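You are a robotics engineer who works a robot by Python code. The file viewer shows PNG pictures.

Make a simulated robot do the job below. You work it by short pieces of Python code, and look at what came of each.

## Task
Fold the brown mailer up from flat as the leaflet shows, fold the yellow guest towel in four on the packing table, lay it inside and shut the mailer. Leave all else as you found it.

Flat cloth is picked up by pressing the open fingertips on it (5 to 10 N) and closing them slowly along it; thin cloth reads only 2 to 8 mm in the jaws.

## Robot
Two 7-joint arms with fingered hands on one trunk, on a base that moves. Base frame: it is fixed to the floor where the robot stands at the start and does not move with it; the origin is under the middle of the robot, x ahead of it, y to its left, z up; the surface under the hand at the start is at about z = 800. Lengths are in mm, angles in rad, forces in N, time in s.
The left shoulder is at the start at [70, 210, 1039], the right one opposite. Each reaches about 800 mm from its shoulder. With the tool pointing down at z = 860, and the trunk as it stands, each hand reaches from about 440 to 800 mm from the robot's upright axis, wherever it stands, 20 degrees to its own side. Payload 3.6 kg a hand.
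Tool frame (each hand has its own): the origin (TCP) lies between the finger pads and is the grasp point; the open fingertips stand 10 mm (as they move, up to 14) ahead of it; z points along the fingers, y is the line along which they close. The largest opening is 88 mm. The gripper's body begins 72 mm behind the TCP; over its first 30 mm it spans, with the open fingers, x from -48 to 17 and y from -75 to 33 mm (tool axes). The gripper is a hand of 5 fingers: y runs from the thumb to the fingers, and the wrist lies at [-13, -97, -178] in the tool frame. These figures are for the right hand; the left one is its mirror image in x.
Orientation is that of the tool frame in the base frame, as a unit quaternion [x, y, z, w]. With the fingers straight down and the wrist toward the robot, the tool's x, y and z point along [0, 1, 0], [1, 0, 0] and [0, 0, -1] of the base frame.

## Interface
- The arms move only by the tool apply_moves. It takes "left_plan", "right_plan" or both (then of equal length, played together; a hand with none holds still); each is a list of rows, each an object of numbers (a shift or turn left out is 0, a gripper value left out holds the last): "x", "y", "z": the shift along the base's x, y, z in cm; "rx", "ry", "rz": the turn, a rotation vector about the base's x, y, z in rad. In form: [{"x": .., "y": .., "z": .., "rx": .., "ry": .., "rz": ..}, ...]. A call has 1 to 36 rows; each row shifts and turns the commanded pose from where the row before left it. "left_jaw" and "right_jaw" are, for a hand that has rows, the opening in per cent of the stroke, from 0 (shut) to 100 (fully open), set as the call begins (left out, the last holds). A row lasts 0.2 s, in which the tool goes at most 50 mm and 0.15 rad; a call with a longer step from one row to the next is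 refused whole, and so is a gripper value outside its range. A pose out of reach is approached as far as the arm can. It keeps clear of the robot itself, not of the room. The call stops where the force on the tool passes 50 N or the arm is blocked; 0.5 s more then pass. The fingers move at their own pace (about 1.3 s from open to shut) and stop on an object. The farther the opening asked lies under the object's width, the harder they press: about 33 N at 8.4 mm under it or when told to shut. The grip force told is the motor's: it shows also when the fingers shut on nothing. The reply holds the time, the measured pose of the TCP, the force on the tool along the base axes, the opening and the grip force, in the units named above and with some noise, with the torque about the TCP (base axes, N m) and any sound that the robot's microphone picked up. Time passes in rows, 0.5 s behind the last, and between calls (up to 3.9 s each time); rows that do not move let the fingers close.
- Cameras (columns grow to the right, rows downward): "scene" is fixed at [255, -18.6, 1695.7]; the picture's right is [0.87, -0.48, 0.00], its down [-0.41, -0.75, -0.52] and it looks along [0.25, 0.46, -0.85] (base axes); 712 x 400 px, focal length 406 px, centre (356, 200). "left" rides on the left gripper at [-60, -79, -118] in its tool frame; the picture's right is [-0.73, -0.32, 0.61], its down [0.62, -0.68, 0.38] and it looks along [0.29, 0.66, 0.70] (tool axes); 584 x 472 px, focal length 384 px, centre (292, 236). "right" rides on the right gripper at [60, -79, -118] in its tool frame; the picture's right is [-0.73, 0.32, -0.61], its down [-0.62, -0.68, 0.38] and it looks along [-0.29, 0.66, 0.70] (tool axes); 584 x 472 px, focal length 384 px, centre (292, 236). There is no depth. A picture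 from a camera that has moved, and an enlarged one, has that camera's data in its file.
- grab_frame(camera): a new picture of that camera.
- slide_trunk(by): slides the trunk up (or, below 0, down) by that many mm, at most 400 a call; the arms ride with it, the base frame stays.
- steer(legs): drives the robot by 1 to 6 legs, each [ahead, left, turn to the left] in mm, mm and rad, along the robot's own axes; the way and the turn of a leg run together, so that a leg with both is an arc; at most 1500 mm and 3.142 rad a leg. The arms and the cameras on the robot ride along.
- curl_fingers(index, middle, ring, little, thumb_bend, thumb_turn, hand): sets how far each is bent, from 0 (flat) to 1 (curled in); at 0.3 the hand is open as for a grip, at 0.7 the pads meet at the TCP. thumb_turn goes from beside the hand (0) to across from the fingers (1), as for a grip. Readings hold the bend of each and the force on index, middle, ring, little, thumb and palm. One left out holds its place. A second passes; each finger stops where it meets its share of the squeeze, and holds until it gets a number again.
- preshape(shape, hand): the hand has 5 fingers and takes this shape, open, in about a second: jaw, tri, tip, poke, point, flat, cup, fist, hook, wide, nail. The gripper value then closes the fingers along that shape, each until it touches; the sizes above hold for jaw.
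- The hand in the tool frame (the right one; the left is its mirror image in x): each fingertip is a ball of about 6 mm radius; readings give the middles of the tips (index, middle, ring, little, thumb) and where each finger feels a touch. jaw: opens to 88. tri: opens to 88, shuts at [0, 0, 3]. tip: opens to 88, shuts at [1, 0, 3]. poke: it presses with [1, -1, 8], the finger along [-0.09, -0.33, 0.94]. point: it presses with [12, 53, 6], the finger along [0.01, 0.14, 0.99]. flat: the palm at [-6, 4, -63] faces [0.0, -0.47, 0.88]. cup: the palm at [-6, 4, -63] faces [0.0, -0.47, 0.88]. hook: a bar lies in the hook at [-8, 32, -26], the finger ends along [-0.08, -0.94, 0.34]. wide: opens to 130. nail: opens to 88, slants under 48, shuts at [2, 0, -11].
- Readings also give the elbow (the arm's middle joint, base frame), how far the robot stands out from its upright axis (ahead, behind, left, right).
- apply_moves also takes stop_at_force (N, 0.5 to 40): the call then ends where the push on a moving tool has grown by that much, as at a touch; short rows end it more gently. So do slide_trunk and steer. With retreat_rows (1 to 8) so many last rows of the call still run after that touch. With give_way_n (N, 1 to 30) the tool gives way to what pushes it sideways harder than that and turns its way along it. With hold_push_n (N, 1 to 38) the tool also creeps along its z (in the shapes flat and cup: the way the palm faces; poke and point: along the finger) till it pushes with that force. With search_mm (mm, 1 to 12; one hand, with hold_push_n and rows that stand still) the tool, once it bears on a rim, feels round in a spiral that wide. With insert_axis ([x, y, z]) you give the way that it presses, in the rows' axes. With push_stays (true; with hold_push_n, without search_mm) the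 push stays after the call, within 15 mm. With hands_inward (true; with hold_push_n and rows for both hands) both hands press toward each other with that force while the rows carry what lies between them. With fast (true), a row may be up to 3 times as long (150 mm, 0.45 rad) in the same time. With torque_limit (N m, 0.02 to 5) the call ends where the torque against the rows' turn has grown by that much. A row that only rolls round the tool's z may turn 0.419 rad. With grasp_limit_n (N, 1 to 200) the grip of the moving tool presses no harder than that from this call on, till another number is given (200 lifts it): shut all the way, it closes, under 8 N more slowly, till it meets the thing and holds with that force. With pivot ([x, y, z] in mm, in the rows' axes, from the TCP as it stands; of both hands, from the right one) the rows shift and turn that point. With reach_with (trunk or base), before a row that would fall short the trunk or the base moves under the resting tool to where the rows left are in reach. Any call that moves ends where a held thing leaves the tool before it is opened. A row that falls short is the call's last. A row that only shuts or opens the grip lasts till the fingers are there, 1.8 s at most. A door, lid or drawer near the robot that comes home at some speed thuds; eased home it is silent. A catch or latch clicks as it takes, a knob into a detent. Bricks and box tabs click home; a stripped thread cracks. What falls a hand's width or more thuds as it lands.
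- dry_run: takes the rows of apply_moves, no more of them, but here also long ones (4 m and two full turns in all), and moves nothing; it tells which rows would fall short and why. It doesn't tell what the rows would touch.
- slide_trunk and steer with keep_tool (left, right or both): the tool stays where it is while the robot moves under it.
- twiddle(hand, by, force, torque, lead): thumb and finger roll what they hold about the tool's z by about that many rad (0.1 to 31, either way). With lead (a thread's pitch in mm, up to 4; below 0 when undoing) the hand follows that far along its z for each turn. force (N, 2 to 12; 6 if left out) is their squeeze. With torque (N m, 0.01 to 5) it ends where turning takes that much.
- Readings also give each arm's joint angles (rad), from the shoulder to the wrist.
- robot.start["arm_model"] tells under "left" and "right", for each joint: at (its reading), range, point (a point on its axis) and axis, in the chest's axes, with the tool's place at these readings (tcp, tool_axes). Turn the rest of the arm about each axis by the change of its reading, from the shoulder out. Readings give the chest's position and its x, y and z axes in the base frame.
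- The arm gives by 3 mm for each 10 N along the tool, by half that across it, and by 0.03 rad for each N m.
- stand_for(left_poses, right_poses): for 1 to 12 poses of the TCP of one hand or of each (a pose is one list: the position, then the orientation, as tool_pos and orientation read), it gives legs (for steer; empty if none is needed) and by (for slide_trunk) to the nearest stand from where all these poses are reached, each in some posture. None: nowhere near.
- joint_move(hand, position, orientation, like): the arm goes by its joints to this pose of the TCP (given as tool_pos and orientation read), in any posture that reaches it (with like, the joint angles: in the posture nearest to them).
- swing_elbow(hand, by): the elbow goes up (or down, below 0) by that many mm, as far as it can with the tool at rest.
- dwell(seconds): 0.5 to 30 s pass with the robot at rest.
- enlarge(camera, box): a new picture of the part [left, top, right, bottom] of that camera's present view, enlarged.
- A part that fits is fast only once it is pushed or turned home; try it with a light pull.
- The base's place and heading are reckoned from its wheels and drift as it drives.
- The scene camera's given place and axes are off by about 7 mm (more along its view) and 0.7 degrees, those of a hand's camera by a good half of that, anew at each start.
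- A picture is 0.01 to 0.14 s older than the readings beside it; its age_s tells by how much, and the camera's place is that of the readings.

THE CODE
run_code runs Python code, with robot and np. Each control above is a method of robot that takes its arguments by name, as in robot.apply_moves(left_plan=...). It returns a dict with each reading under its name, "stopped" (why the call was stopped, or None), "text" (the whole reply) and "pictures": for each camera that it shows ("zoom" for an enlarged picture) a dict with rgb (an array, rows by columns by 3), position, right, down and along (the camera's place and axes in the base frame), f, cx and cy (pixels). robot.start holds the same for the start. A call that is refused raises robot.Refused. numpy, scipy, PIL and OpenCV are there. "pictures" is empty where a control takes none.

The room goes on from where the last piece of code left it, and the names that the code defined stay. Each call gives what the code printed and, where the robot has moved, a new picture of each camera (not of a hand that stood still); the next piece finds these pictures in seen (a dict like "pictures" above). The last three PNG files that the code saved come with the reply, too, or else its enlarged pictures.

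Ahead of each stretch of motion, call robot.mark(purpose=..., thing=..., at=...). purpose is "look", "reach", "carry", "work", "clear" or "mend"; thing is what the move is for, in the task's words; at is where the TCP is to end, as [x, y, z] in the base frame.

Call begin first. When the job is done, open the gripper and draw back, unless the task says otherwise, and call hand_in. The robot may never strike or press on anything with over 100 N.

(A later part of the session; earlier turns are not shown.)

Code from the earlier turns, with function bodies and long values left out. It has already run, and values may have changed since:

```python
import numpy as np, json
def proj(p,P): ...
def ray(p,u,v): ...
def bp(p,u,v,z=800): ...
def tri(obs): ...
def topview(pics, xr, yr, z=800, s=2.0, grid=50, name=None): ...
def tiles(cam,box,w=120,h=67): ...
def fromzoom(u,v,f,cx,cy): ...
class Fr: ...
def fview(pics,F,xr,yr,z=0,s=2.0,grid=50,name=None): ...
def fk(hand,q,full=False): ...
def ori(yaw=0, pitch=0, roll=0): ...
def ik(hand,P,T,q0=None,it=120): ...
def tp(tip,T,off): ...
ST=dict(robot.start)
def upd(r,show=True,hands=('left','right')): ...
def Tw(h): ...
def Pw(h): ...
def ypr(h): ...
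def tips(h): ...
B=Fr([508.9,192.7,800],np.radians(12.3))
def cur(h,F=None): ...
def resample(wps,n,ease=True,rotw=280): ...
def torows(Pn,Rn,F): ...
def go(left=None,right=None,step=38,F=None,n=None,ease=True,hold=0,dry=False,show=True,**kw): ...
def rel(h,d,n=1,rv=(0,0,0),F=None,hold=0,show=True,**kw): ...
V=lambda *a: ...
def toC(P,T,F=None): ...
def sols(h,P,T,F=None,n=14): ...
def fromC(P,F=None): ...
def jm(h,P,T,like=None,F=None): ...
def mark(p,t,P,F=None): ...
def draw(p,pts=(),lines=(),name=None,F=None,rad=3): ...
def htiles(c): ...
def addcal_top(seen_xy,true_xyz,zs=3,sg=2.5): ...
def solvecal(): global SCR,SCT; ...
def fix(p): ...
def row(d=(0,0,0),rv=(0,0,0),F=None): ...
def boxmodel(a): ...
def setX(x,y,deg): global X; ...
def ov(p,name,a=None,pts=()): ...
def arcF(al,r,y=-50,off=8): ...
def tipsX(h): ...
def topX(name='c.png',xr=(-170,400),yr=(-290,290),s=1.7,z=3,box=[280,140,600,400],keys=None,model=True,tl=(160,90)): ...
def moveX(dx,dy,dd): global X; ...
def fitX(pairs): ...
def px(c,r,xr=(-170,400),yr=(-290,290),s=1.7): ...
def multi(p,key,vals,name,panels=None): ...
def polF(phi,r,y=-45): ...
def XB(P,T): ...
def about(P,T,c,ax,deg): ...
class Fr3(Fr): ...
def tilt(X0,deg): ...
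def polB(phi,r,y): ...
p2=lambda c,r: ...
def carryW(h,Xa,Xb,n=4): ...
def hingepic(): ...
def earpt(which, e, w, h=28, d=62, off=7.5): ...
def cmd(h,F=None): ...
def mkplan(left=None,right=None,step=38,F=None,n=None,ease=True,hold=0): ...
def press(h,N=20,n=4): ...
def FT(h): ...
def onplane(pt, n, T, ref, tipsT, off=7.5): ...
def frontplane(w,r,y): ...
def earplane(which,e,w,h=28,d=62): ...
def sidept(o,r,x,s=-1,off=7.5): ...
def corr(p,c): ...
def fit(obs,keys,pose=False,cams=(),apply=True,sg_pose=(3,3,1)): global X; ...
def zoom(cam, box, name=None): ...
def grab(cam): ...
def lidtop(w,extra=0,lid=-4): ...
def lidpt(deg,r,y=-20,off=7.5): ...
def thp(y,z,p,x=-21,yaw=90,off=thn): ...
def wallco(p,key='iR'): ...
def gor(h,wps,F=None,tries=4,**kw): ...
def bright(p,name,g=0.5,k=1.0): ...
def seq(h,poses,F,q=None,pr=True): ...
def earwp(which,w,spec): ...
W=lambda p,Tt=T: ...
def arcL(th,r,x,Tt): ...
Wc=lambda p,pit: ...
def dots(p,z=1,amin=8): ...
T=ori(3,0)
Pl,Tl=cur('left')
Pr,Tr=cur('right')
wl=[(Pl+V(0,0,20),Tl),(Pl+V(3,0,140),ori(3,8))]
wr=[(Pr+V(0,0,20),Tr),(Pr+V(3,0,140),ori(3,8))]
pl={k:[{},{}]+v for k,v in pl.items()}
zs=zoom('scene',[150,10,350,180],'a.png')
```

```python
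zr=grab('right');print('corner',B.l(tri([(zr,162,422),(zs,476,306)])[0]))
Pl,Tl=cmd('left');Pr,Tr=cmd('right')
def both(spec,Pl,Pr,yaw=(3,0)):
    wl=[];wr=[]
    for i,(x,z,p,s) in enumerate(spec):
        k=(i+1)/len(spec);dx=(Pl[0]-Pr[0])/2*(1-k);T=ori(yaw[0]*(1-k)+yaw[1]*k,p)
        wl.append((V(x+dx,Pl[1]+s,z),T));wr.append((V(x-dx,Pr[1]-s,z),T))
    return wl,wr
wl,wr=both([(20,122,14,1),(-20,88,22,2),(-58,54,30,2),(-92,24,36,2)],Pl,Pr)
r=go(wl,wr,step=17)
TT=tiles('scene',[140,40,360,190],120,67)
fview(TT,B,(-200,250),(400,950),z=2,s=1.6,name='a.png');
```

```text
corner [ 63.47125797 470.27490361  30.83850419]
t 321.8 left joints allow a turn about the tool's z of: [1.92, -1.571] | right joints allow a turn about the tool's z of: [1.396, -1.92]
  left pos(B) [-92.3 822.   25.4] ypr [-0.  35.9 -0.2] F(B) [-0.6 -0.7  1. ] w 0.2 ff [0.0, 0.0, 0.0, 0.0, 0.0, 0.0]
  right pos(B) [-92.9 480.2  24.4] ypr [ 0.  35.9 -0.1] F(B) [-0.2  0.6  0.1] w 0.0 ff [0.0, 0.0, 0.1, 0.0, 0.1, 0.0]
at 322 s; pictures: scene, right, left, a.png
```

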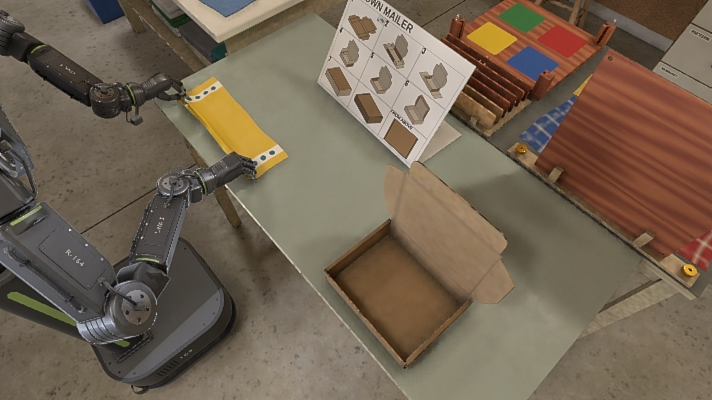

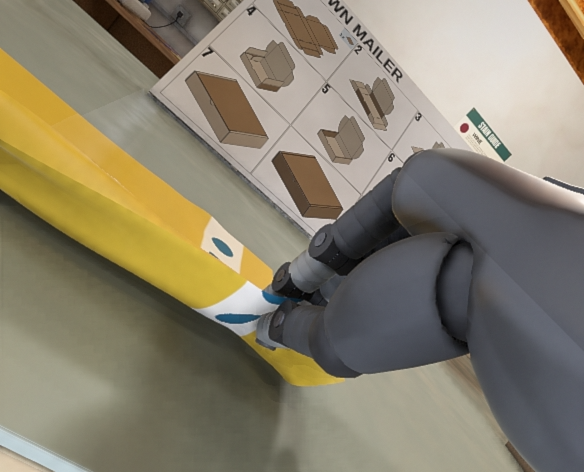

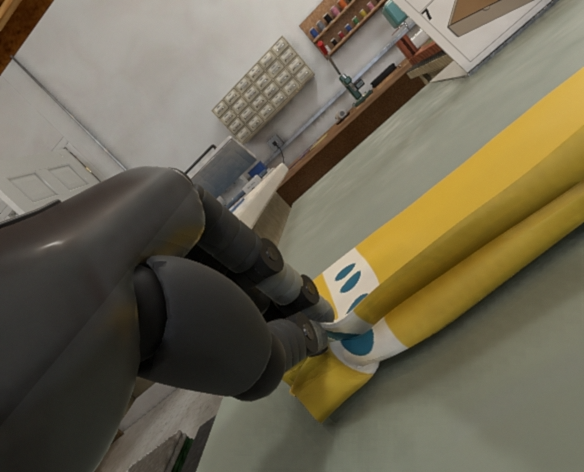

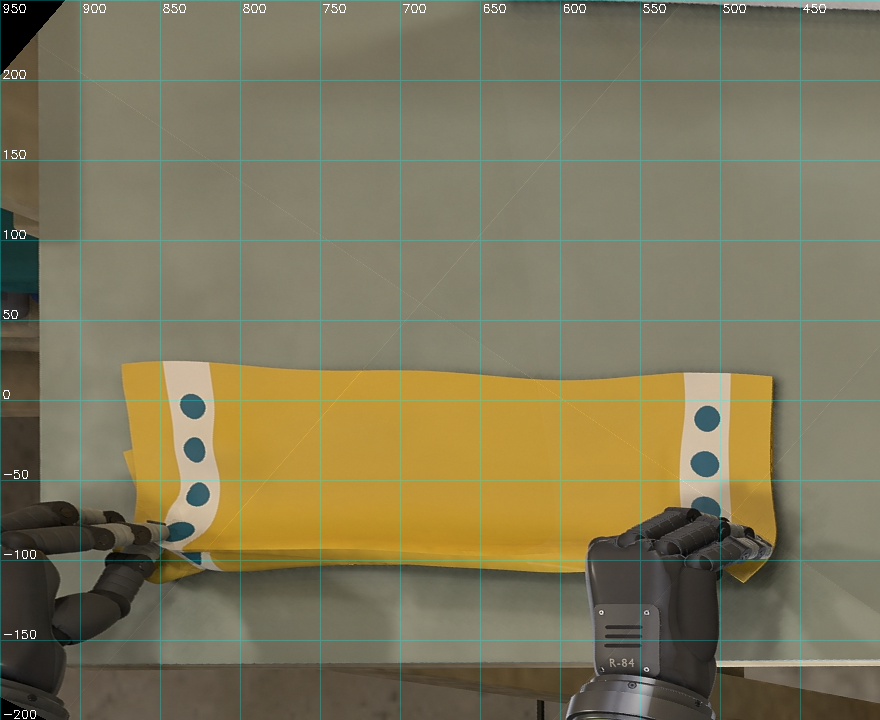

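```python
za=zoom('scene',[175,70,235,115],'a.png');zb=zoom('scene',[235,135,300,185],'b.png');zc=zoom('left',[270,230,450,430]);bright(zc,'c.png',0.7,1.3)
```

```text
at 322 s; pictures: a.png, b.png, c.png
```

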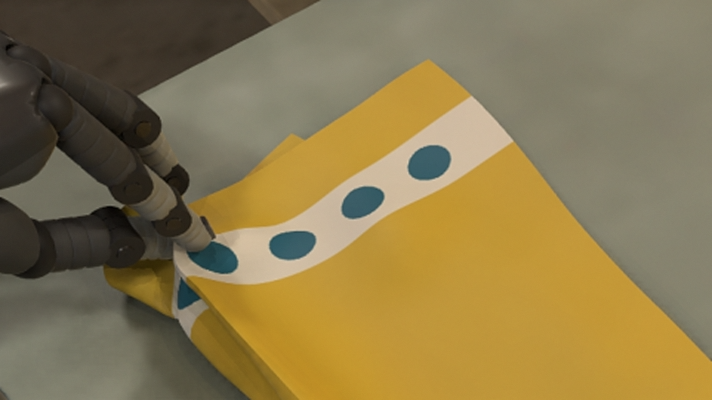

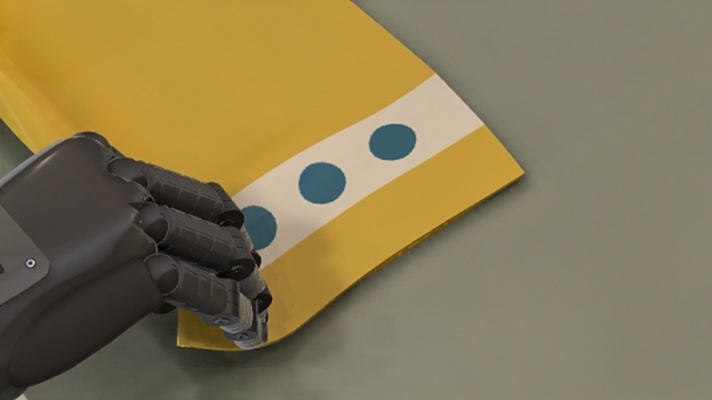

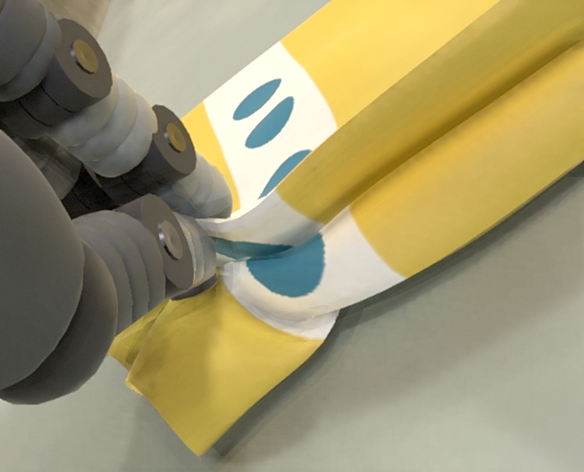

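```python
Pl,Tl=cmd('left');Pr,Tr=cmd('right')
r=go([(V(-143,Pl[1]-1,25),ori(3,38))],[(V(-112,Pr[1],24),ori(3,38))],step=10)
TT=tiles('scene',[140,40,360,190],120,67)
fview(TT,B,(-200,250),(400,950),z=2,s=1.6,name='a.png');za=zoom('scene',[160,70,230,122],'b.png')
```

```text
t 323.6 left joints allow a turn about the tool's z of: [2.094, -1.571] | right joints allow a turn about the tool's z of: [1.571, -1.92]
  left pos(B) [-141.7  823.2   22.9] ypr [ 2.7 38.   0.3] F(B) [ 1.3 -1.6 -0.6] w 0.2 ff [0.1, 0.0, 0.0, 0.0, 0.0, 0.0]
  right pos(B) [-111.7  479.    23.6] ypr [ 3.3 38.1 -0.3] F(B) [ 0.2  1.4 -0.1] w 0.0 ff [0.1, 0.0, 0.0, 0.0, 0.0, 0.0]
at 324 s; pictures: scene, right, left, a.png, b.png
```

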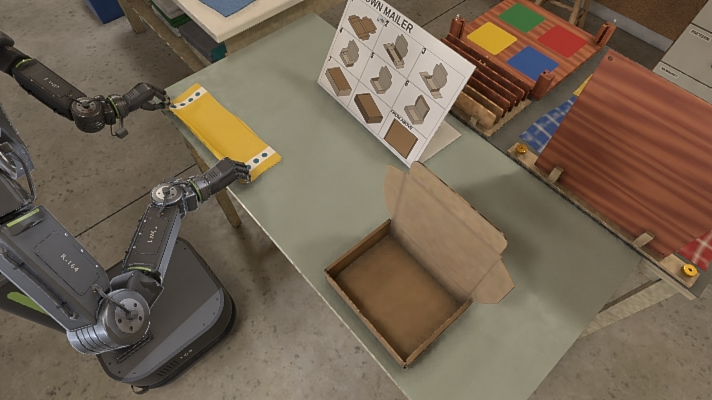

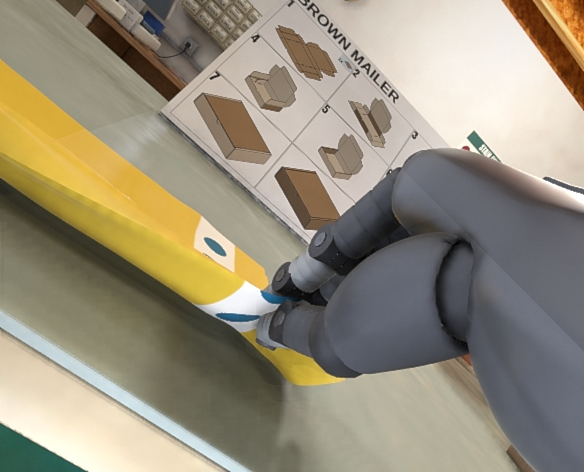

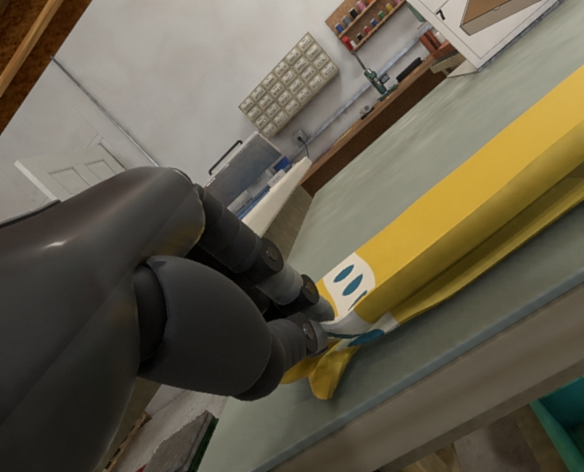

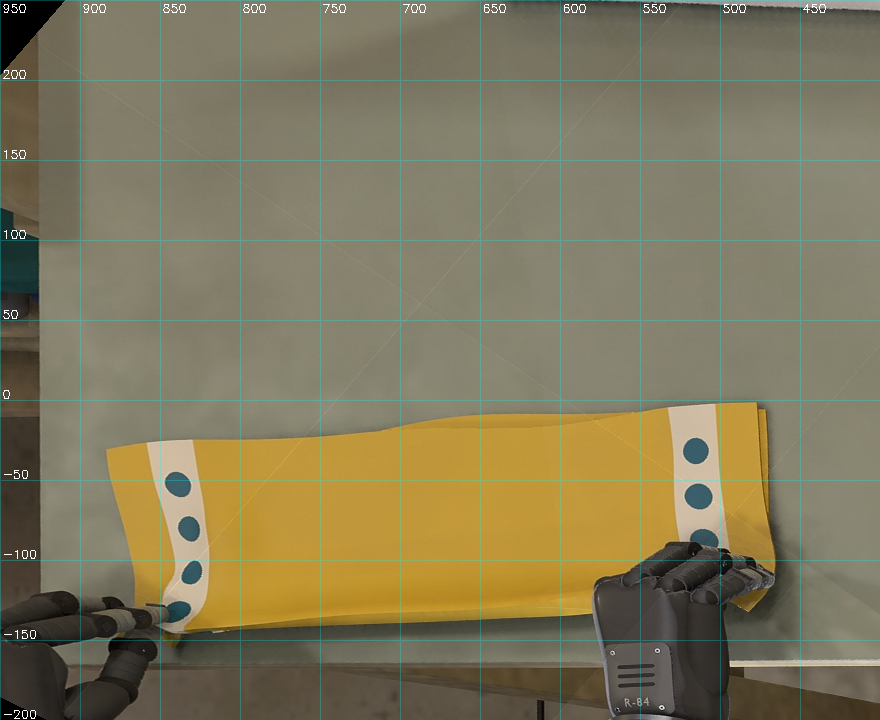

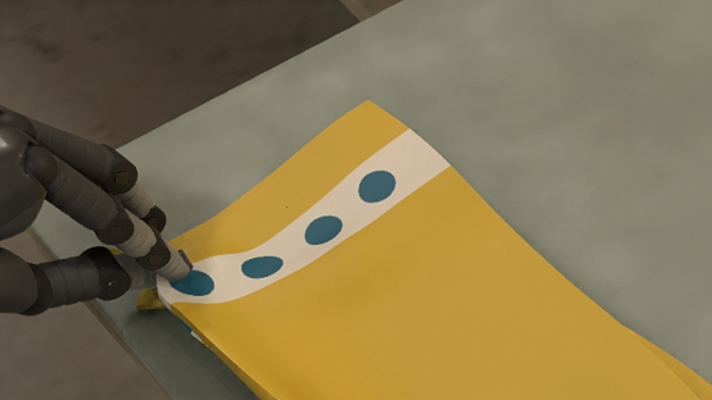

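```python
mark('clear','yellow guest towel, first fold',cur('left')[0]+V(-30,0,70))
r=upd(robot.apply_moves(left_plan=[row((0,0,1.5))]*2+[{}],right_plan=[row((0,0,1.5))]*2+[{}],left_jaw=20,right_jaw=20))
TT=tiles('scene',[140,40,360,190],120,67)
fview(TT,B,(-200,100),(400,950),z=2,s=1.6,name='a.png');
```

```text
t 324.8 left joints allow a turn about the tool's z of: [2.094, -1.396] | right joints allow a turn about the tool's z of: [1.571, -1.92]
  left pos(B) [-141.3  823.3   26.9] ypr [ 2.7 38.   0.3] F(B) [-0.1  0.2  0. ] w 26.4 ff [0.1, 0.0, 0.0, 0.0, 0.1, 0.1]
  right pos(B) [-112.7  478.3   27.2] ypr [ 3.3 38.  -0.1] F(B) [-0.8 -0.3 -0.2] w 26.9 ff [0.0, 0.0, 0.0, 0.0, 0.1, 0.0]
at 325 s; pictures: scene, right, left, a.png
```

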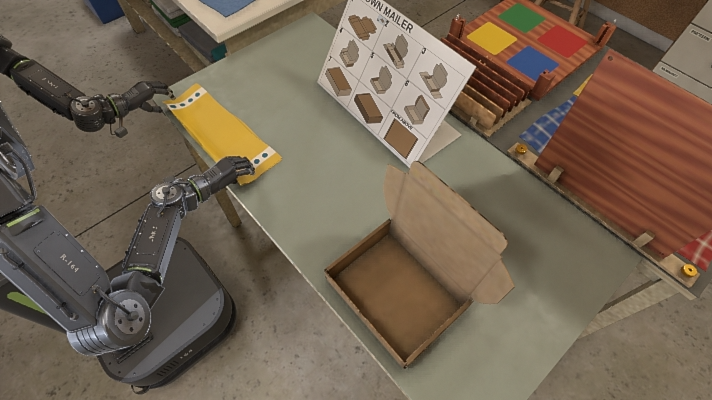

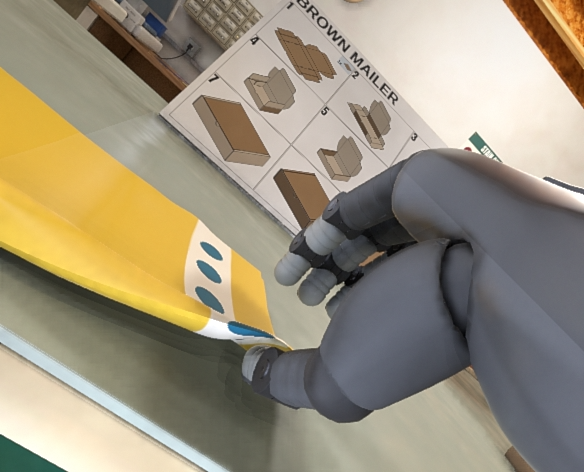

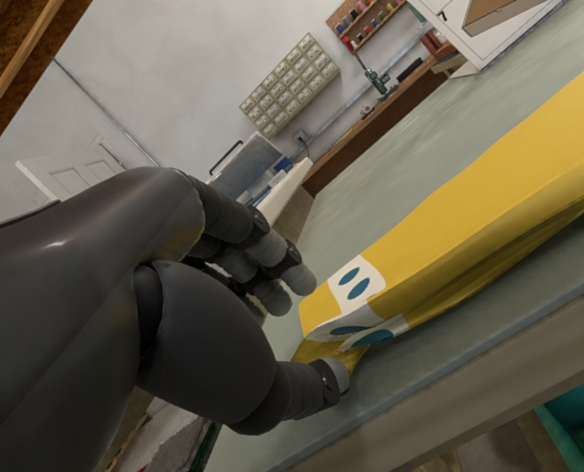

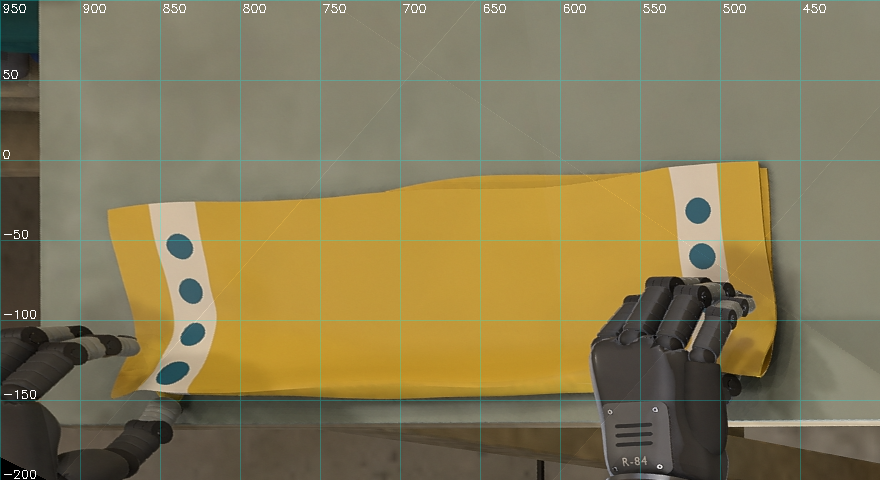

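```python
Pl,Tl=cur('left');Pr,Tr=cur('right')
wl=[(Pl+V(-30,0,2),Tl),(Pl+V(-45,0,45),ori(-5,30)),(V(-100,770,100),ori(-55,10)),(V(-36,668,70),ori(-86,0))]
wr=[(Pr+V(-30,0,2),Tr),(Pr+V(-45,0,45),ori(10,30)),(V(-145,560,90),ori(58,10)),(V(-128,664,70),ori(94,0))]
go(wl,wr,step=40,dry=True)
go(wl+[(V(-36,668,10),ori(-86,0))],wr+[(V(-128,664,10),ori(94,0))],step=40,dry=True)
seq('left',wl+[(V(-36,668,10),ori(-86,0)),(V(-36,668,220),ori(-86,0)),(V(-36,500,25),ori(-86,-20))],B)
seq('right',wr+[(V(-128,664,10),ori(94,0)),(V(-128,664,220),ori(94,0)),(V(-128,500,25),ori(94,30))],B)
```

```text
DRY 14 every row is in reach
left fingertips at the last pose, as now bent (base frame): [[332.0, 818.0, 866.0], [345.0, 822.0, 867.0], [359.0, 825.0, 869.0], [371.0, 827.0, 880.0], [326.0, 857.0, 868.0]]
right fingertips at the last pose, as now bent (base frame): [[233.0, 832.0, 866.0], [247.0, 836.0, 866.0], [260.0, 840.0, 869.0], [271.0, 845.0, 879.0], [249.0, 796.0, 867.0]]
DRY 16 every row is in reach
left fingertips at the last pose, as now bent (base frame): [[332.0, 817.0, 806.0], [345.0, 821.0, 807.0], [359.0, 824.0, 809.0], [371.0, 827.0, 820.0], [326.0, 856.0, 808.0]]
right fingertips at the last pose, as now bent (base frame): [[233.0, 832.0, 806.0], [246.0, 836.0, 806.0], [259.0, 839.0, 809.0], [270.0, 845.0, 819.0], [248.0, 796.0, 807.0]]
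   [-171.  823.   29.] [-0.37  0.66 -0.66  2.12 -1.13 -0.87  1.55] 0.0 0.4 elb [-554. 1030.  184.]
   [-186.  823.   72.] [-0.36  0.85 -0.62  2.36 -0.72 -0.89  1.3 ] 0.0 0.15 elb [-538. 1077.  220.]
   [-100.  770.  100.] [ 0.81  1.02 -1.25  2.03  1.06 -0.62  0.03] 0.0 0.48 elb [-344. 1104.  309.]
   [-36. 668.  70.] [ 1.07  0.48 -1.39  1.39  1.59 -0.93 -0.77] 0.0 0.48 elb [-230.  974.  297.]
   [-36. 668.  10.] [ 0.96  0.41 -1.35  1.24  1.56 -0.89 -0.91] 0.0 0.53 elb [-240.  954.  265.]
   [-36. 668. 220.] [ 1.42  0.55 -1.45  1.58  1.78 -1.05 -0.58] 0.0 0.36 elb [-211.  996.  390.]
   [-36. 500.  25.] [ 1.13 -0.38 -1.49  0.41  1.39 -1.07 -0.75] 0.0 0.02 elb [-233.  717.  314.]
   [-143.  478.   29.] [-0.25  0.73 -0.71  2.08 -1.04 -0.8   1.57] 0.0 0.44 elb [-517.  246.  188.]
   [-158.  478.   72.] [-0.2   0.92 -0.7   2.31 -0.61 -0.84  1.31] 0.0 0.2 elb [-497.  204.  227.]
   [-145.  560.   90.] [ 0.74  1.   -1.27  2.17  0.83 -0.66  0.21] 0.0 0.35 elb [-344.  195.  294.]
   [-128.  664.   70.] [ 1.06  0.53 -1.49  1.72  1.44 -0.89 -0.56] 0.0 0.53 elb [-234.  308.  293.]
   [-128.  664.   10.] [ 0.91  0.48 -1.46  1.58  1.39 -0.85 -0.69] 0.0 0.57 elb [-251.  322.  257.]
   [-128.  664.  220.] [ 1.43  0.58 -1.5   1.9   1.68 -1.   -0.39] 0.0 0.42 elb [-210.  293.  391.]
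   [-128.  500.   25.] [ 0.42  0.78 -0.79  1.42  2.12 -1.15 -1.69] 0.0 0.26 elb [-365.  236.  225.]
at 325 s; pictures: scene
```

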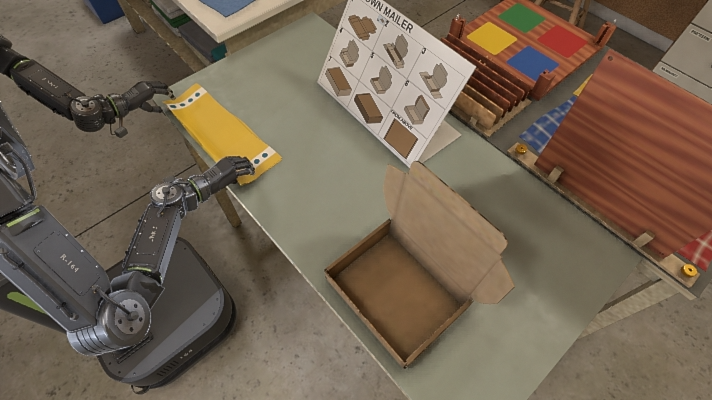

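```python
wl=[(Pl+V(-30,0,2),Tl),(Pl+V(-38,-4,45),ori(-8,30)),(V(-150,770,85),ori(-62,8)),(V(-129,668,55),ori(-86,0))]
wr=[(Pr+V(-30,0,2),Tr),(Pr+V(-35,0,45),ori(12,30)),(V(-55,560,90),ori(68,8)),(V(-38,670,55),ori(94,0))]
seq('left',wl+[(V(-128,668,220),ori(-86,0)),(V(-128,500,25),ori(-86,-20))],B)
seq('right',wr+[(V(-38,664,220),ori(94,0)),(V(-38,500,25),ori(94,30))],B)
mark('reach','yellow guest towel, middle of the doubled strip',wl[-1][0])
r=go([wl[0]],[wr[0]],step=16,ease=False)
r=go(wl[1:],wr[1:],step=40,left_jaw=46,right_jaw=46)
TT=tiles('scene',[140,40,360,190],120,67)
fview(TT,B,(-200,100),(400,950),z=3,s=1.6,name='a.png');
```

```text
[-171.  823.   29.] [-0.37  0.66 -0.66  2.12 -1.13 -0.87  1.55] 0.0 0.4 elb [-554. 1030.  184.]
   [-179.  819.   72.] [-0.32  0.88 -0.64  2.35 -0.67 -0.84  1.29] 0.0 0.16 elb [-528. 1082.  224.]
   [-150.  770.   85.] [ 0.73  1.07 -1.24  2.13  1.08 -0.63 -0.09] 0.0 0.38 elb [-364. 1114.  308.]
   [-129.  668.   55.] [ 0.92  0.63 -1.38  1.79  1.31 -0.89 -0.48] 0.0 0.52 elb [-269. 1016.  274.]
   [-128.  668.  220.] [ 1.4   0.71 -1.48  2.    1.61 -0.98 -0.27] 0.0 0.43 elb [-235. 1036.  390.]
   [-128.  500.   25.] [ 1.15 -0.1  -1.71  1.17  1.27 -1.04 -0.18] 0.0 0.3 elb [-208.  798.  303.]
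   [-143.  478.   29.] [-0.25  0.73 -0.71  2.08 -1.04 -0.8   1.57] 0.0 0.44 elb [-517.  246.  188.]
   [-148.  478.   72.] [-0.16  0.94 -0.71  2.29 -0.57 -0.8   1.3 ] 0.0 0.22 elb [-488.  200.  230.]
   [-55. 560.  90.] [ 0.92  0.81 -1.26  1.75  1.42 -0.73 -0.44] 0.0 0.68 elb [-289.  234.  295.]
   [-38. 670.  55.] [ 1.05  0.33 -1.36  1.25  1.6  -0.99 -0.92] 0.0 0.42 elb [-217.  365.  284.]
   [-38. 664. 220.] [ 1.43  0.44 -1.47  1.48  1.84 -1.09 -0.7 ] 0.0 0.33 elb [-192.  333.  391.]
   [-38. 500.  25.] [ 0.74  0.56 -0.92  0.9   2.18 -1.32 -1.82] 0.0 0.1 elb [-283.  294.  239.]
t 325.8 left joints allow a turn about the tool's z of: [4.189, -1.571] | right joints allow a turn about the tool's z of: [1.571, -2.094]
  left pos(B) [-171.3  822.2   30.3] ypr [ 2.7 38.   0.3] F(B) [ 0.5 -0.4 -0.3] w 27.4 ff [0.0, 0.0, 0.1, 0.0, 0.0, 0.0]
  right pos(B) [-143.2  477.4   28.5] ypr [ 3.3 38.  -0.1] F(B) [0.5 0.6 0. ] w 26.8 ff [0.0, 0.0, 0.0, 0.1, 0.1, 0.0]
t 329.2 left joints allow a turn about the tool's z of: [1.396, 0.0] | right joints allow a turn about the tool's z of: [0.349, -0.698]
  left pos(B) [-131.2  668.1   54. ] ypr [-86.   -0.   -0.1] F(B) [-0.2 -0.1 -0.3] w 59.2 ff [0.0, 0.0, 0.0, 0.1, 0.0, 0.1]
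  right pos(B) [-37.1 671.4  56. ] ypr [94.1 -0.1  0.2] F(B) [ 0.3 -0.2  0.9] w 59.4 ff [0.0, 0.1, 0.0, 0.0, 0.0, 0.1]
at 329 s; pictures: scene, right, left, a.png
```

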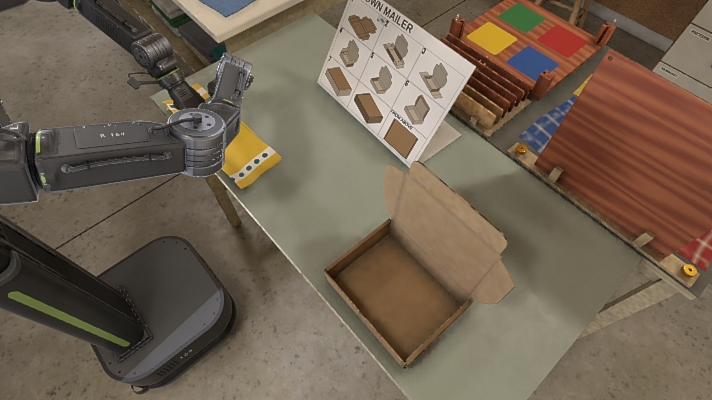

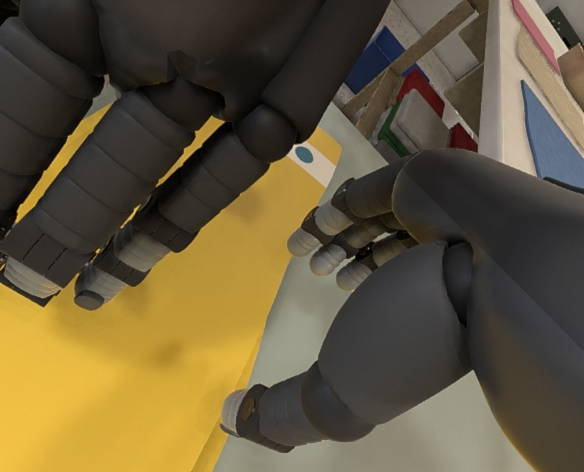

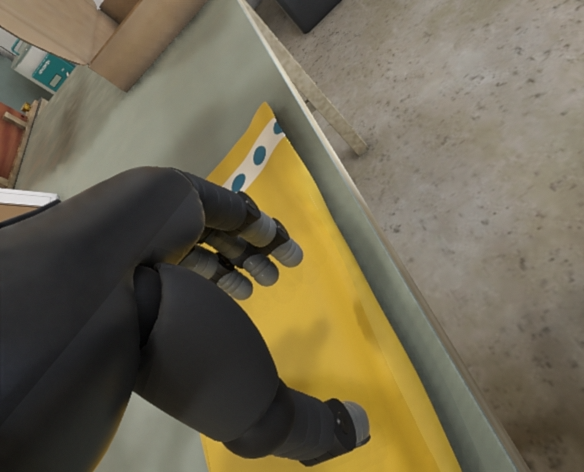

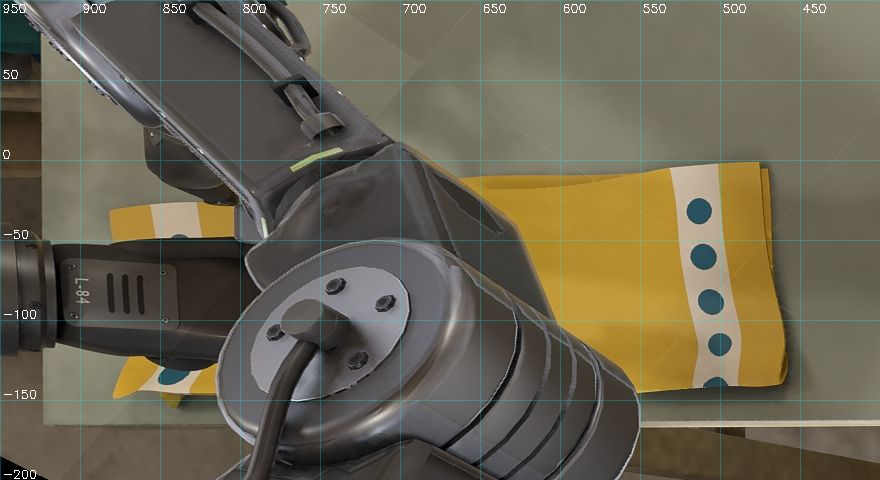

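```python
zl=grab('left');zr=grab('right')
print('right cam, left band dot9',B.l(bp(zr,304.5,155,804)),'corner',B.l(bp(zr,341,149,804)))
print('left cam, right band',[np.round(B.l(bp(zl,u,v,804)),1) for u,v in[(239,183),(260,156)]],'corner',B.l(bp(zl,265,101,804)))
print('far edge (right cam)',[np.round(B.l(bp(zr,u,v,803)),1) for u,v in[(290,255),(262,335),(213,470)]])
print('fold edge (left cam)',[np.round(B.l(bp(zl,u,v,804)),1) for u,v in[(340,235),(385,322),(430,400)]])
print(dots(zoom('scene',[220,135,300,195]),z=4))
draw(zr,list(tips('left')),[], 'a.png');
```

```text
right cam, left band dot9 [-60.07739483 828.65086302   4.        ] corner [-37.58539925 871.54120425   4.        ]
left cam, right band [array([-92.7, 503.8,   4. ]), array([-118.5,  495.2,    4. ])] corner [-141.49708979  438.90554512    4.        ]
far edge (right cam) [array([-30.8, 745.6,   3. ]), array([-22.5, 690.1,   3. ]), array([-13.8, 626. ,   3. ])]
fold edge (left cam) [array([-149.2,  607.1,    4. ]), array([-150.3,  666.4,    4. ]), array([-152.8,  705.4,    4. ])]
[[-115.6  499.3]
 [ -89.1  504.8]
 [ -60.9  509.5]
 [ -32.4  512.2]]
at 329 s; pictures: a.png
```

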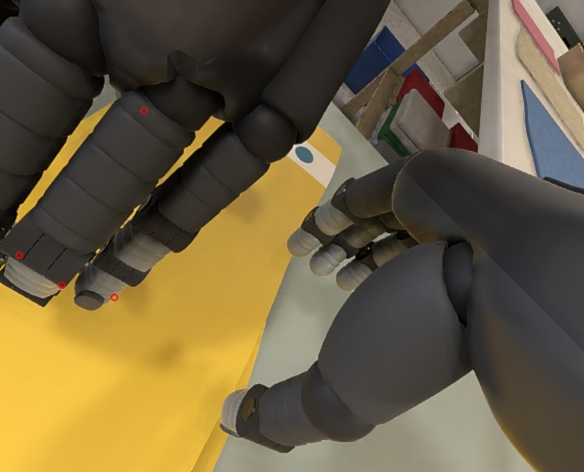

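```python
r=go([(V(-127,662,16),ori(-85,0))],[(V(-44,670,16),ori(95,0))],step=12)
r=upd(robot.apply_moves(left_plan=[{}]*4,right_plan=[{}]*4,hold_push_n=8))
print(tips('left')[:,2],tips('right')[:,2],ST['left_mean force'],ST['right_mean force'])
mark('work','yellow guest towel, pinch up the middle of the strip',V(-127,662,10))
r=upd(robot.apply_moves(left_plan=[{}]*11,right_plan=[{}]*11,hold_push_n=8,left_jaw=0,right_jaw=0,grasp_limit_n=7))
zs=zoom('scene',[150,60,310,200],'a.png')
```

```text
t 330.7 left joints allow a turn about the tool's z of: [1.222, 0.0] | right joints allow a turn about the tool's z of: [0.349, -0.698]
  left pos(B) [-123.8  664.7   16.9] ypr [-84.9   0.4   0.1] F(B) [-0.1 -0.1  0.7] w 59.2 ff [0.1, 0.0, 0.0, 0.1, 0.0, 0.0]
  right pos(B) [-44.7 671.2  15.7] ypr [94.6  0.2 -0.1] F(B) [-0.4 -0.5  0. ] w 59.4 ff [0.0, 0.0, 0.1, 0.1, 0.0, 0.0]
t 332.2 left joints allow a turn about the tool's z of: [1.222, 0.0] | right joints allow a turn about the tool's z of: [0.349, -0.698]
  left pos(B) [-125.3  662.    10.4] ypr [-84.9   0.6   0.1] F(B) [-0.3  0.5 10.9] w 59.9 ff [0.0, 0.0, 0.1, 0.1, 0.0, 0.0]
  right pos(B) [-44.9 672.1  10.1] ypr [94.8  0.5 -0.3] F(B) [-0.2 -0.3 10.1] w 60.7 ff [0.1, 0.0, 0.0, 0.0, 0.1, 0.0]
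[ 7.95673734  7.29172247  9.84529093 22.16925154  8.3978922 ] [ 6.80527725  7.78054263 11.26008991 21.42902891  6.74369966] [-0.03, 0.57, 5.33] [0.64, -0.4, 5.16]
t 335.0 left joints allow a turn about the tool's z of: [1.222, 0.0] | right joints allow a turn about the tool's z of: [0.349, -0.698]
  left pos(B) [-126.1  662.1   11.1] ypr [-84.9   0.5   0. ] F(B) [ 1.1 -0.   9.4] w 3.5 ff [0.0, 0.0, 0.0, 0.0, 0.1, 0.0]
  right pos(B) [-44.7 672.9  12.3] ypr [94.9  0.4  0.1] F(B) [-1.4  1.3  8.1] w 2.8 ff [0.0, 0.0, 0.0, 0.0, 0.0, 0.0]
at 335 s; pictures: scene, right, left, a.png
```

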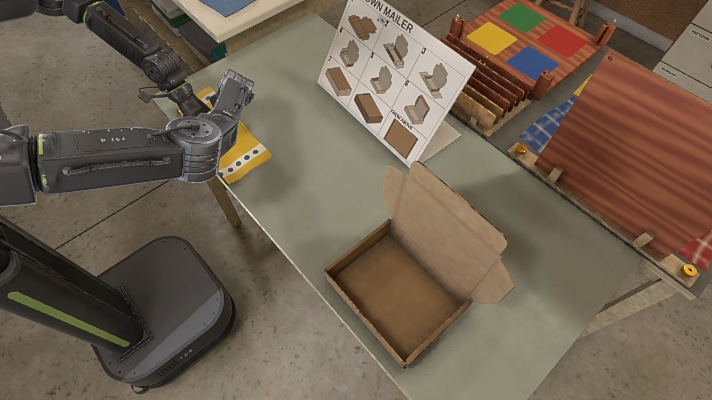

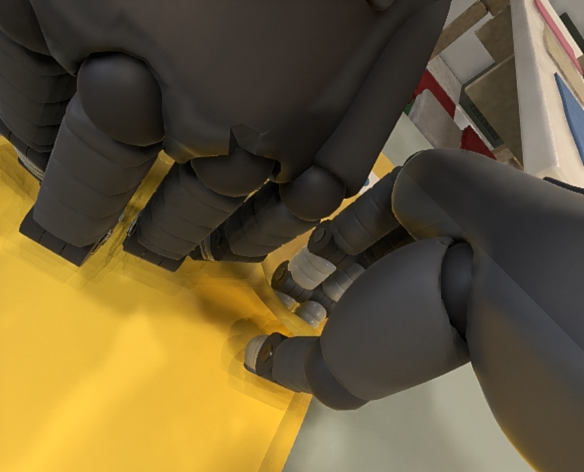

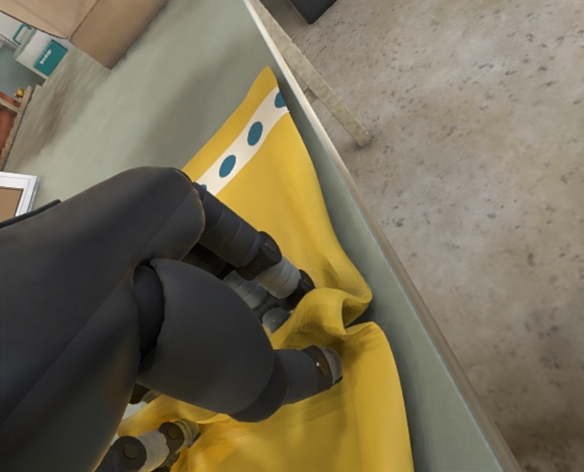

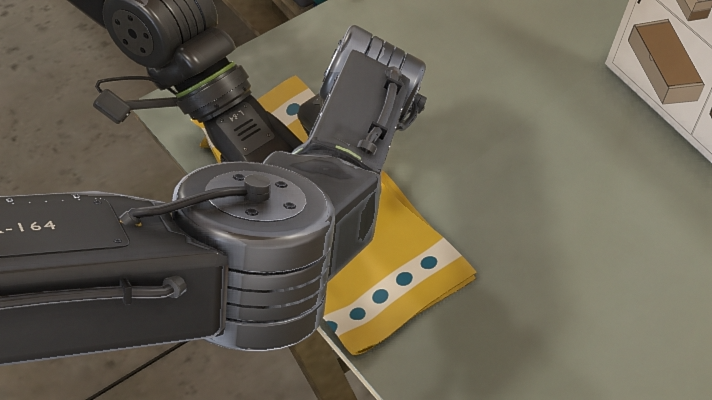

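```python
Pl,Tl=cur('left');Pr,Tr=cur('right')
D=[V(0,0,30),V(0,0,120),V(8,25,185),V(25,95,212)]
wl=[(Pl+d,Tl) for d in D];wr=[(Pr+d+V(2,0,0)*(i>0),Tr) for i,d in enumerate(D)]
pl=mkplan(wl,wr,step=20);pl={k:[{},{}]+v for k,v in pl.items()}
t=robot.dry_run(**pl)['text'];print(t[:200])
if 'fall short' not in t:
    mark('work','yellow guest towel, second fold',wl[-1][0])
    r=upd(robot.apply_moves(**pl,left_jaw=0,right_jaw=0,grasp_limit_n=200))
    zs=zoom('scene',[130,10,330,190],'a.png')
```

```text
every row is in reach
left fingertips at the last pose, as now bent (base frame): [[246.0, 908.0, 1019.0], [260.0, 913.0, 1019.0], [271.0, 919.0, 1021.0], [284.0, 922.0, 1033.0], [247.0, 923.0, 1020.0
t 340.7 left joints allow a turn about the tool's z of: [1.222, -2.967] | right joints allow a turn about the tool's z of: [1.222, -0.524]
  left pos(B) [-99.7 757.2 222.7] ypr [-85.1  -0.    0. ] F(B) [ 1.6 -1.   0.1] w 0.0 ff [0.0, 0.0, 0.0, 0.0, 0.0, 0.0]
  right pos(B) [-16.2 765.2 222.1] ypr [94.6 -0.1 -0.3] F(B) [-1.4  0.6  1.2] w 0.4 ff [0.0, 0.1, 0.0, 0.0, 0.1, 0.1]
at 341 s; pictures: scene, right, left, a.png
```

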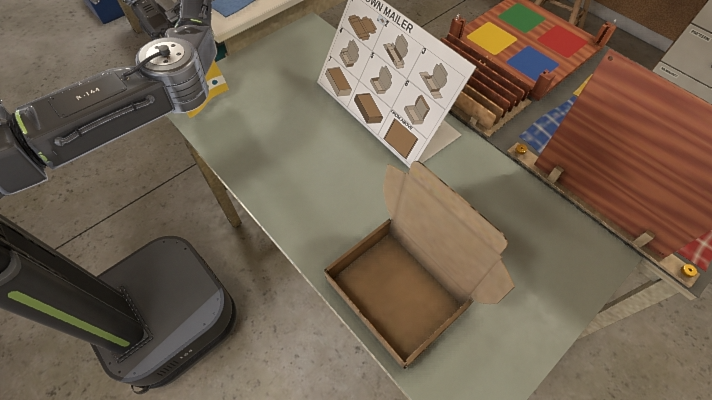

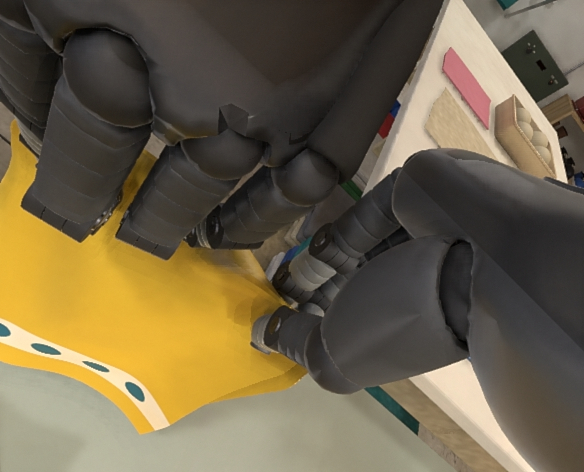

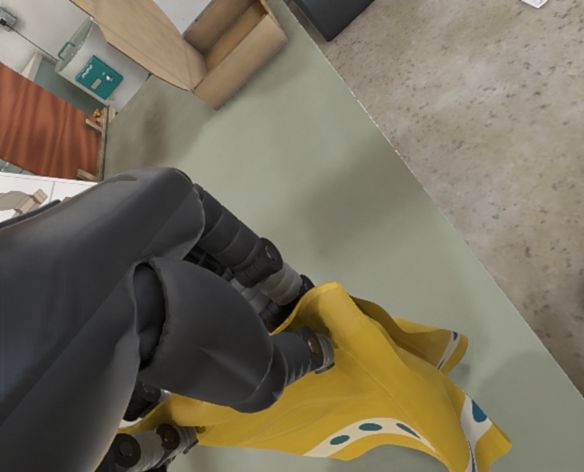

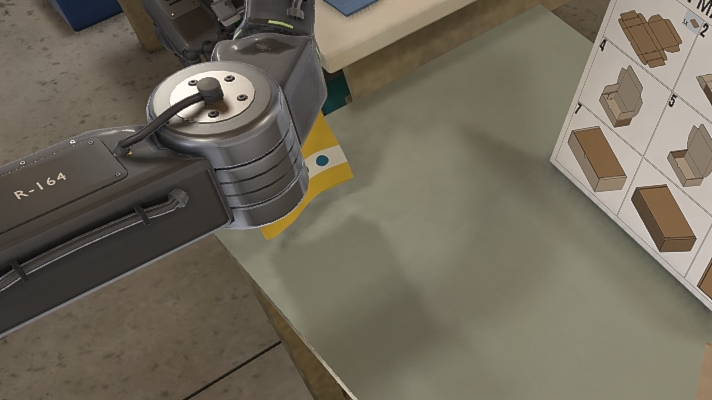

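```python
za=zoom('left',[270,270,530,472]);bright(za,'a.png',0.7,1.2)
zb=zoom('right',[0,260,330,472]);bright(zb,'b.png',0.9,1.0)
zr=grab('right');print(B.l(tri([(zr,140,434),(zs,353,178)])[0]),B.l(zr['position']),B.l(grab('left')['position']))
zl=grab('left');print(B.l(tri([(zl,467,337),(zs,266,239)])[0]))
```

```text
[  7.24146655 738.53071092  51.88866472] [-73.90068786 685.87122934 338.64404973] [-173.11071016  831.35948274  344.52496327]
[-127.85669116  737.62369328   34.04583043]
at 341 s; pictures: a.png, b.png
```

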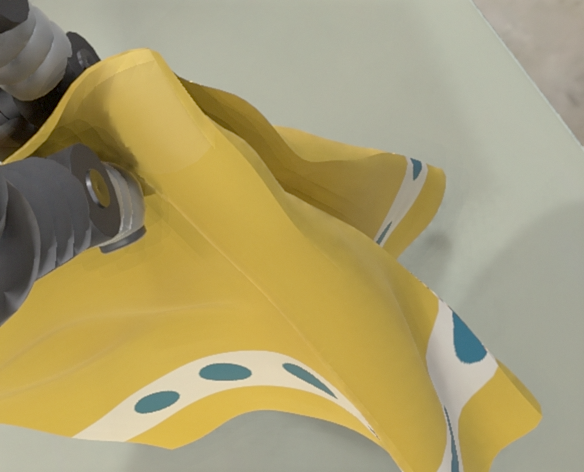

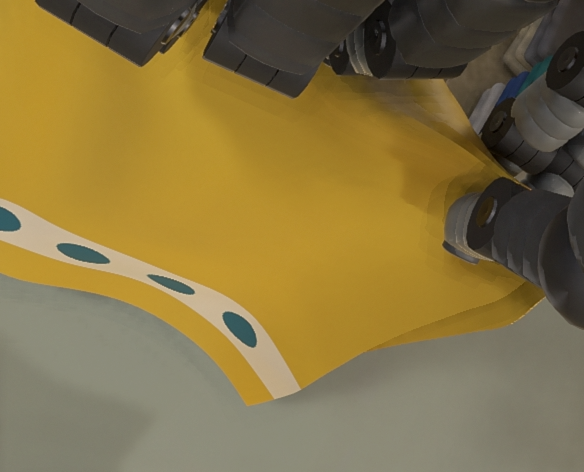

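```python
Pl,Tl=cmd('left');Pr,Tr=cmd('right')
spec=[(722,190,.15),(665,140,.4),(600,84,.65),(550,40,.9),(518,17,1)]
wl=[];wr=[]
for y,z,k in spec:
    dy=(Pr[1]-Pl[1])/2*(1-k);yaw=5*(1-k);xm=(Pl[0]+Pr[0])/2-8*k;hw=(Pr[0]-Pl[0])/2
    wl.append((V(xm-hw,y-dy,z),ori(-90+yaw,-8*k)));wr.append((V(xm+hw,y+dy,z),ori(90+yaw,8*k)))
r=go(wl,wr,step=19)
TT=tiles('scene',[140,40,360,230],120,67)
fview(TT,B,(-200,100),(400,950),z=4,s=1.6,name='a.png');
```

```text
t 345.5 left joints allow a turn about the tool's z of: [0.698, -1.745] | right joints allow a turn about the tool's z of: [0.524, -0.698]
  left pos(B) [-109.1  516.1   15.7] ypr [-90.1  -8.2  -0. ] F(B) [ 1.6 -0.5  2.1] w 0.0 ff [0.0, 0.1, 0.0, 0.1, 0.0, 0.0]
  right pos(B) [-25.8 515.8  19.3] ypr [90.1  8.3  0.1] F(B) [-1.2  1.2  3. ] w 0.4 ff [0.0, 0.0, 0.1, 0.2, 0.1, 0.0]
at 346 s; pictures: scene, right, left, a.png
```

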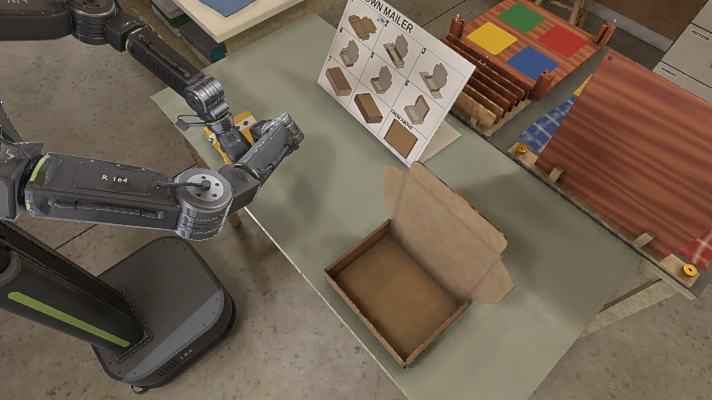

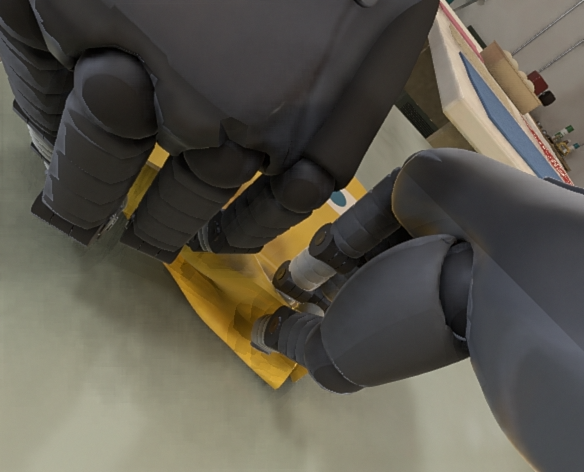

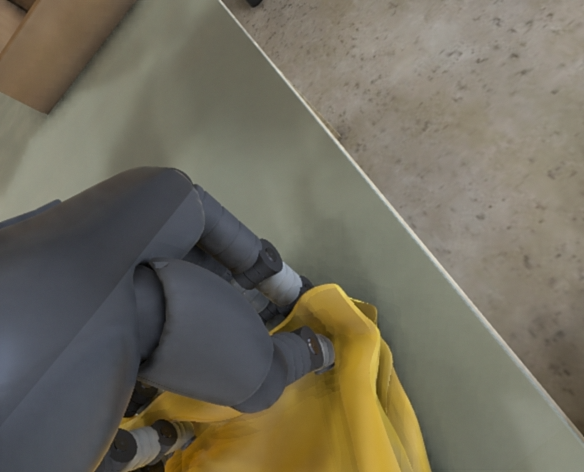

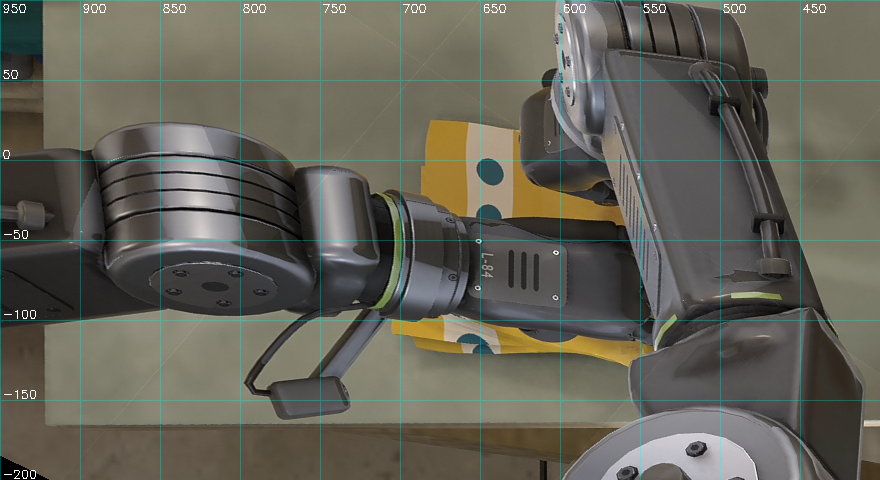

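```python
za=zoom('scene',[195,100,275,170],'a.png');zb=zoom('left',[270,260,470,472]);bright(zb,'b.png',0.7,1.2);zc=zoom('right',[140,160,380,420]);bright(zc,'c.png',0.7,1.2)
```

```text
at 346 s; pictures: a.png, b.png, c.png
```

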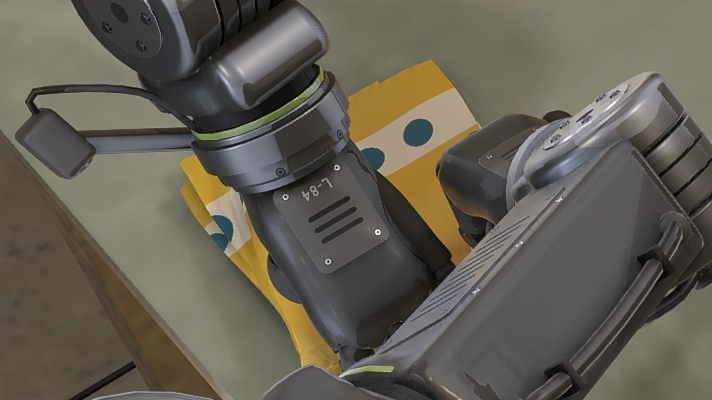

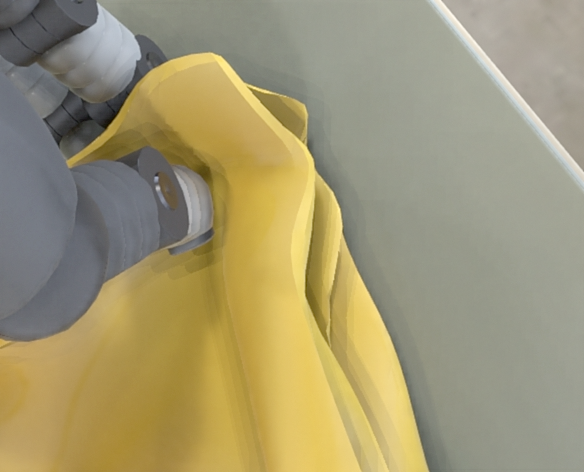

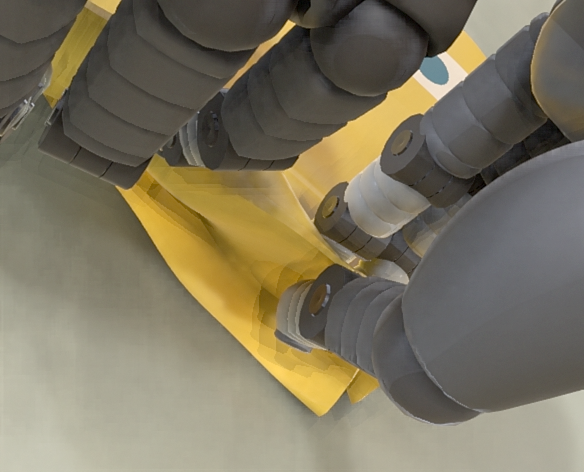

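```python
mark('clear','yellow guest towel, folded in four',cur('left')[0]+V(0,-6,60))
rows=[row((0,-2,2)),row((0,-2,3)),row((0,-2,4)),row((0,0,8)),row((0,0,16)),row((0,0,16)),row((0,0,8)),{},{}]
r=upd(robot.apply_moves(left_plan=rows,right_plan=rows,left_jaw=46,right_jaw=46))
TT=tiles('scene',[140,40,360,230],120,67)
fview(TT,B,(-200,100),(400,950),z=4,s=1.6,name='a.png')
fview([grab('left')],B,(-200,100),(400,750),z=6,s=2,name='b.png');fview([grab('right')],B,(-200,100),(400,750),z=6,s=2,name='c.png');
```

```text
t 348.4 left joints allow a turn about the tool's z of: [0.873, -1.745] | right joints allow a turn about the tool's z of: [0.524, -0.873]
  left pos(B) [-107.2  513.1   74. ] ypr [-90.1  -8.1   0.1] F(B) [-0.5 -0.1  0.5] w 58.4 ff [0.0, 0.0, 0.1, 0.0, 0.1, 0.0]
  right pos(B) [-26.6 512.4  74.9] ypr [90.   8.2  0.2] F(B) [ 0.5 -0.2  1.3] w 58.7 ff [0.1, 0.0, 0.0, 0.1, 0.0, 0.1]
at 348 s; pictures: scene, right, left, a.png, b.png, c.png
```

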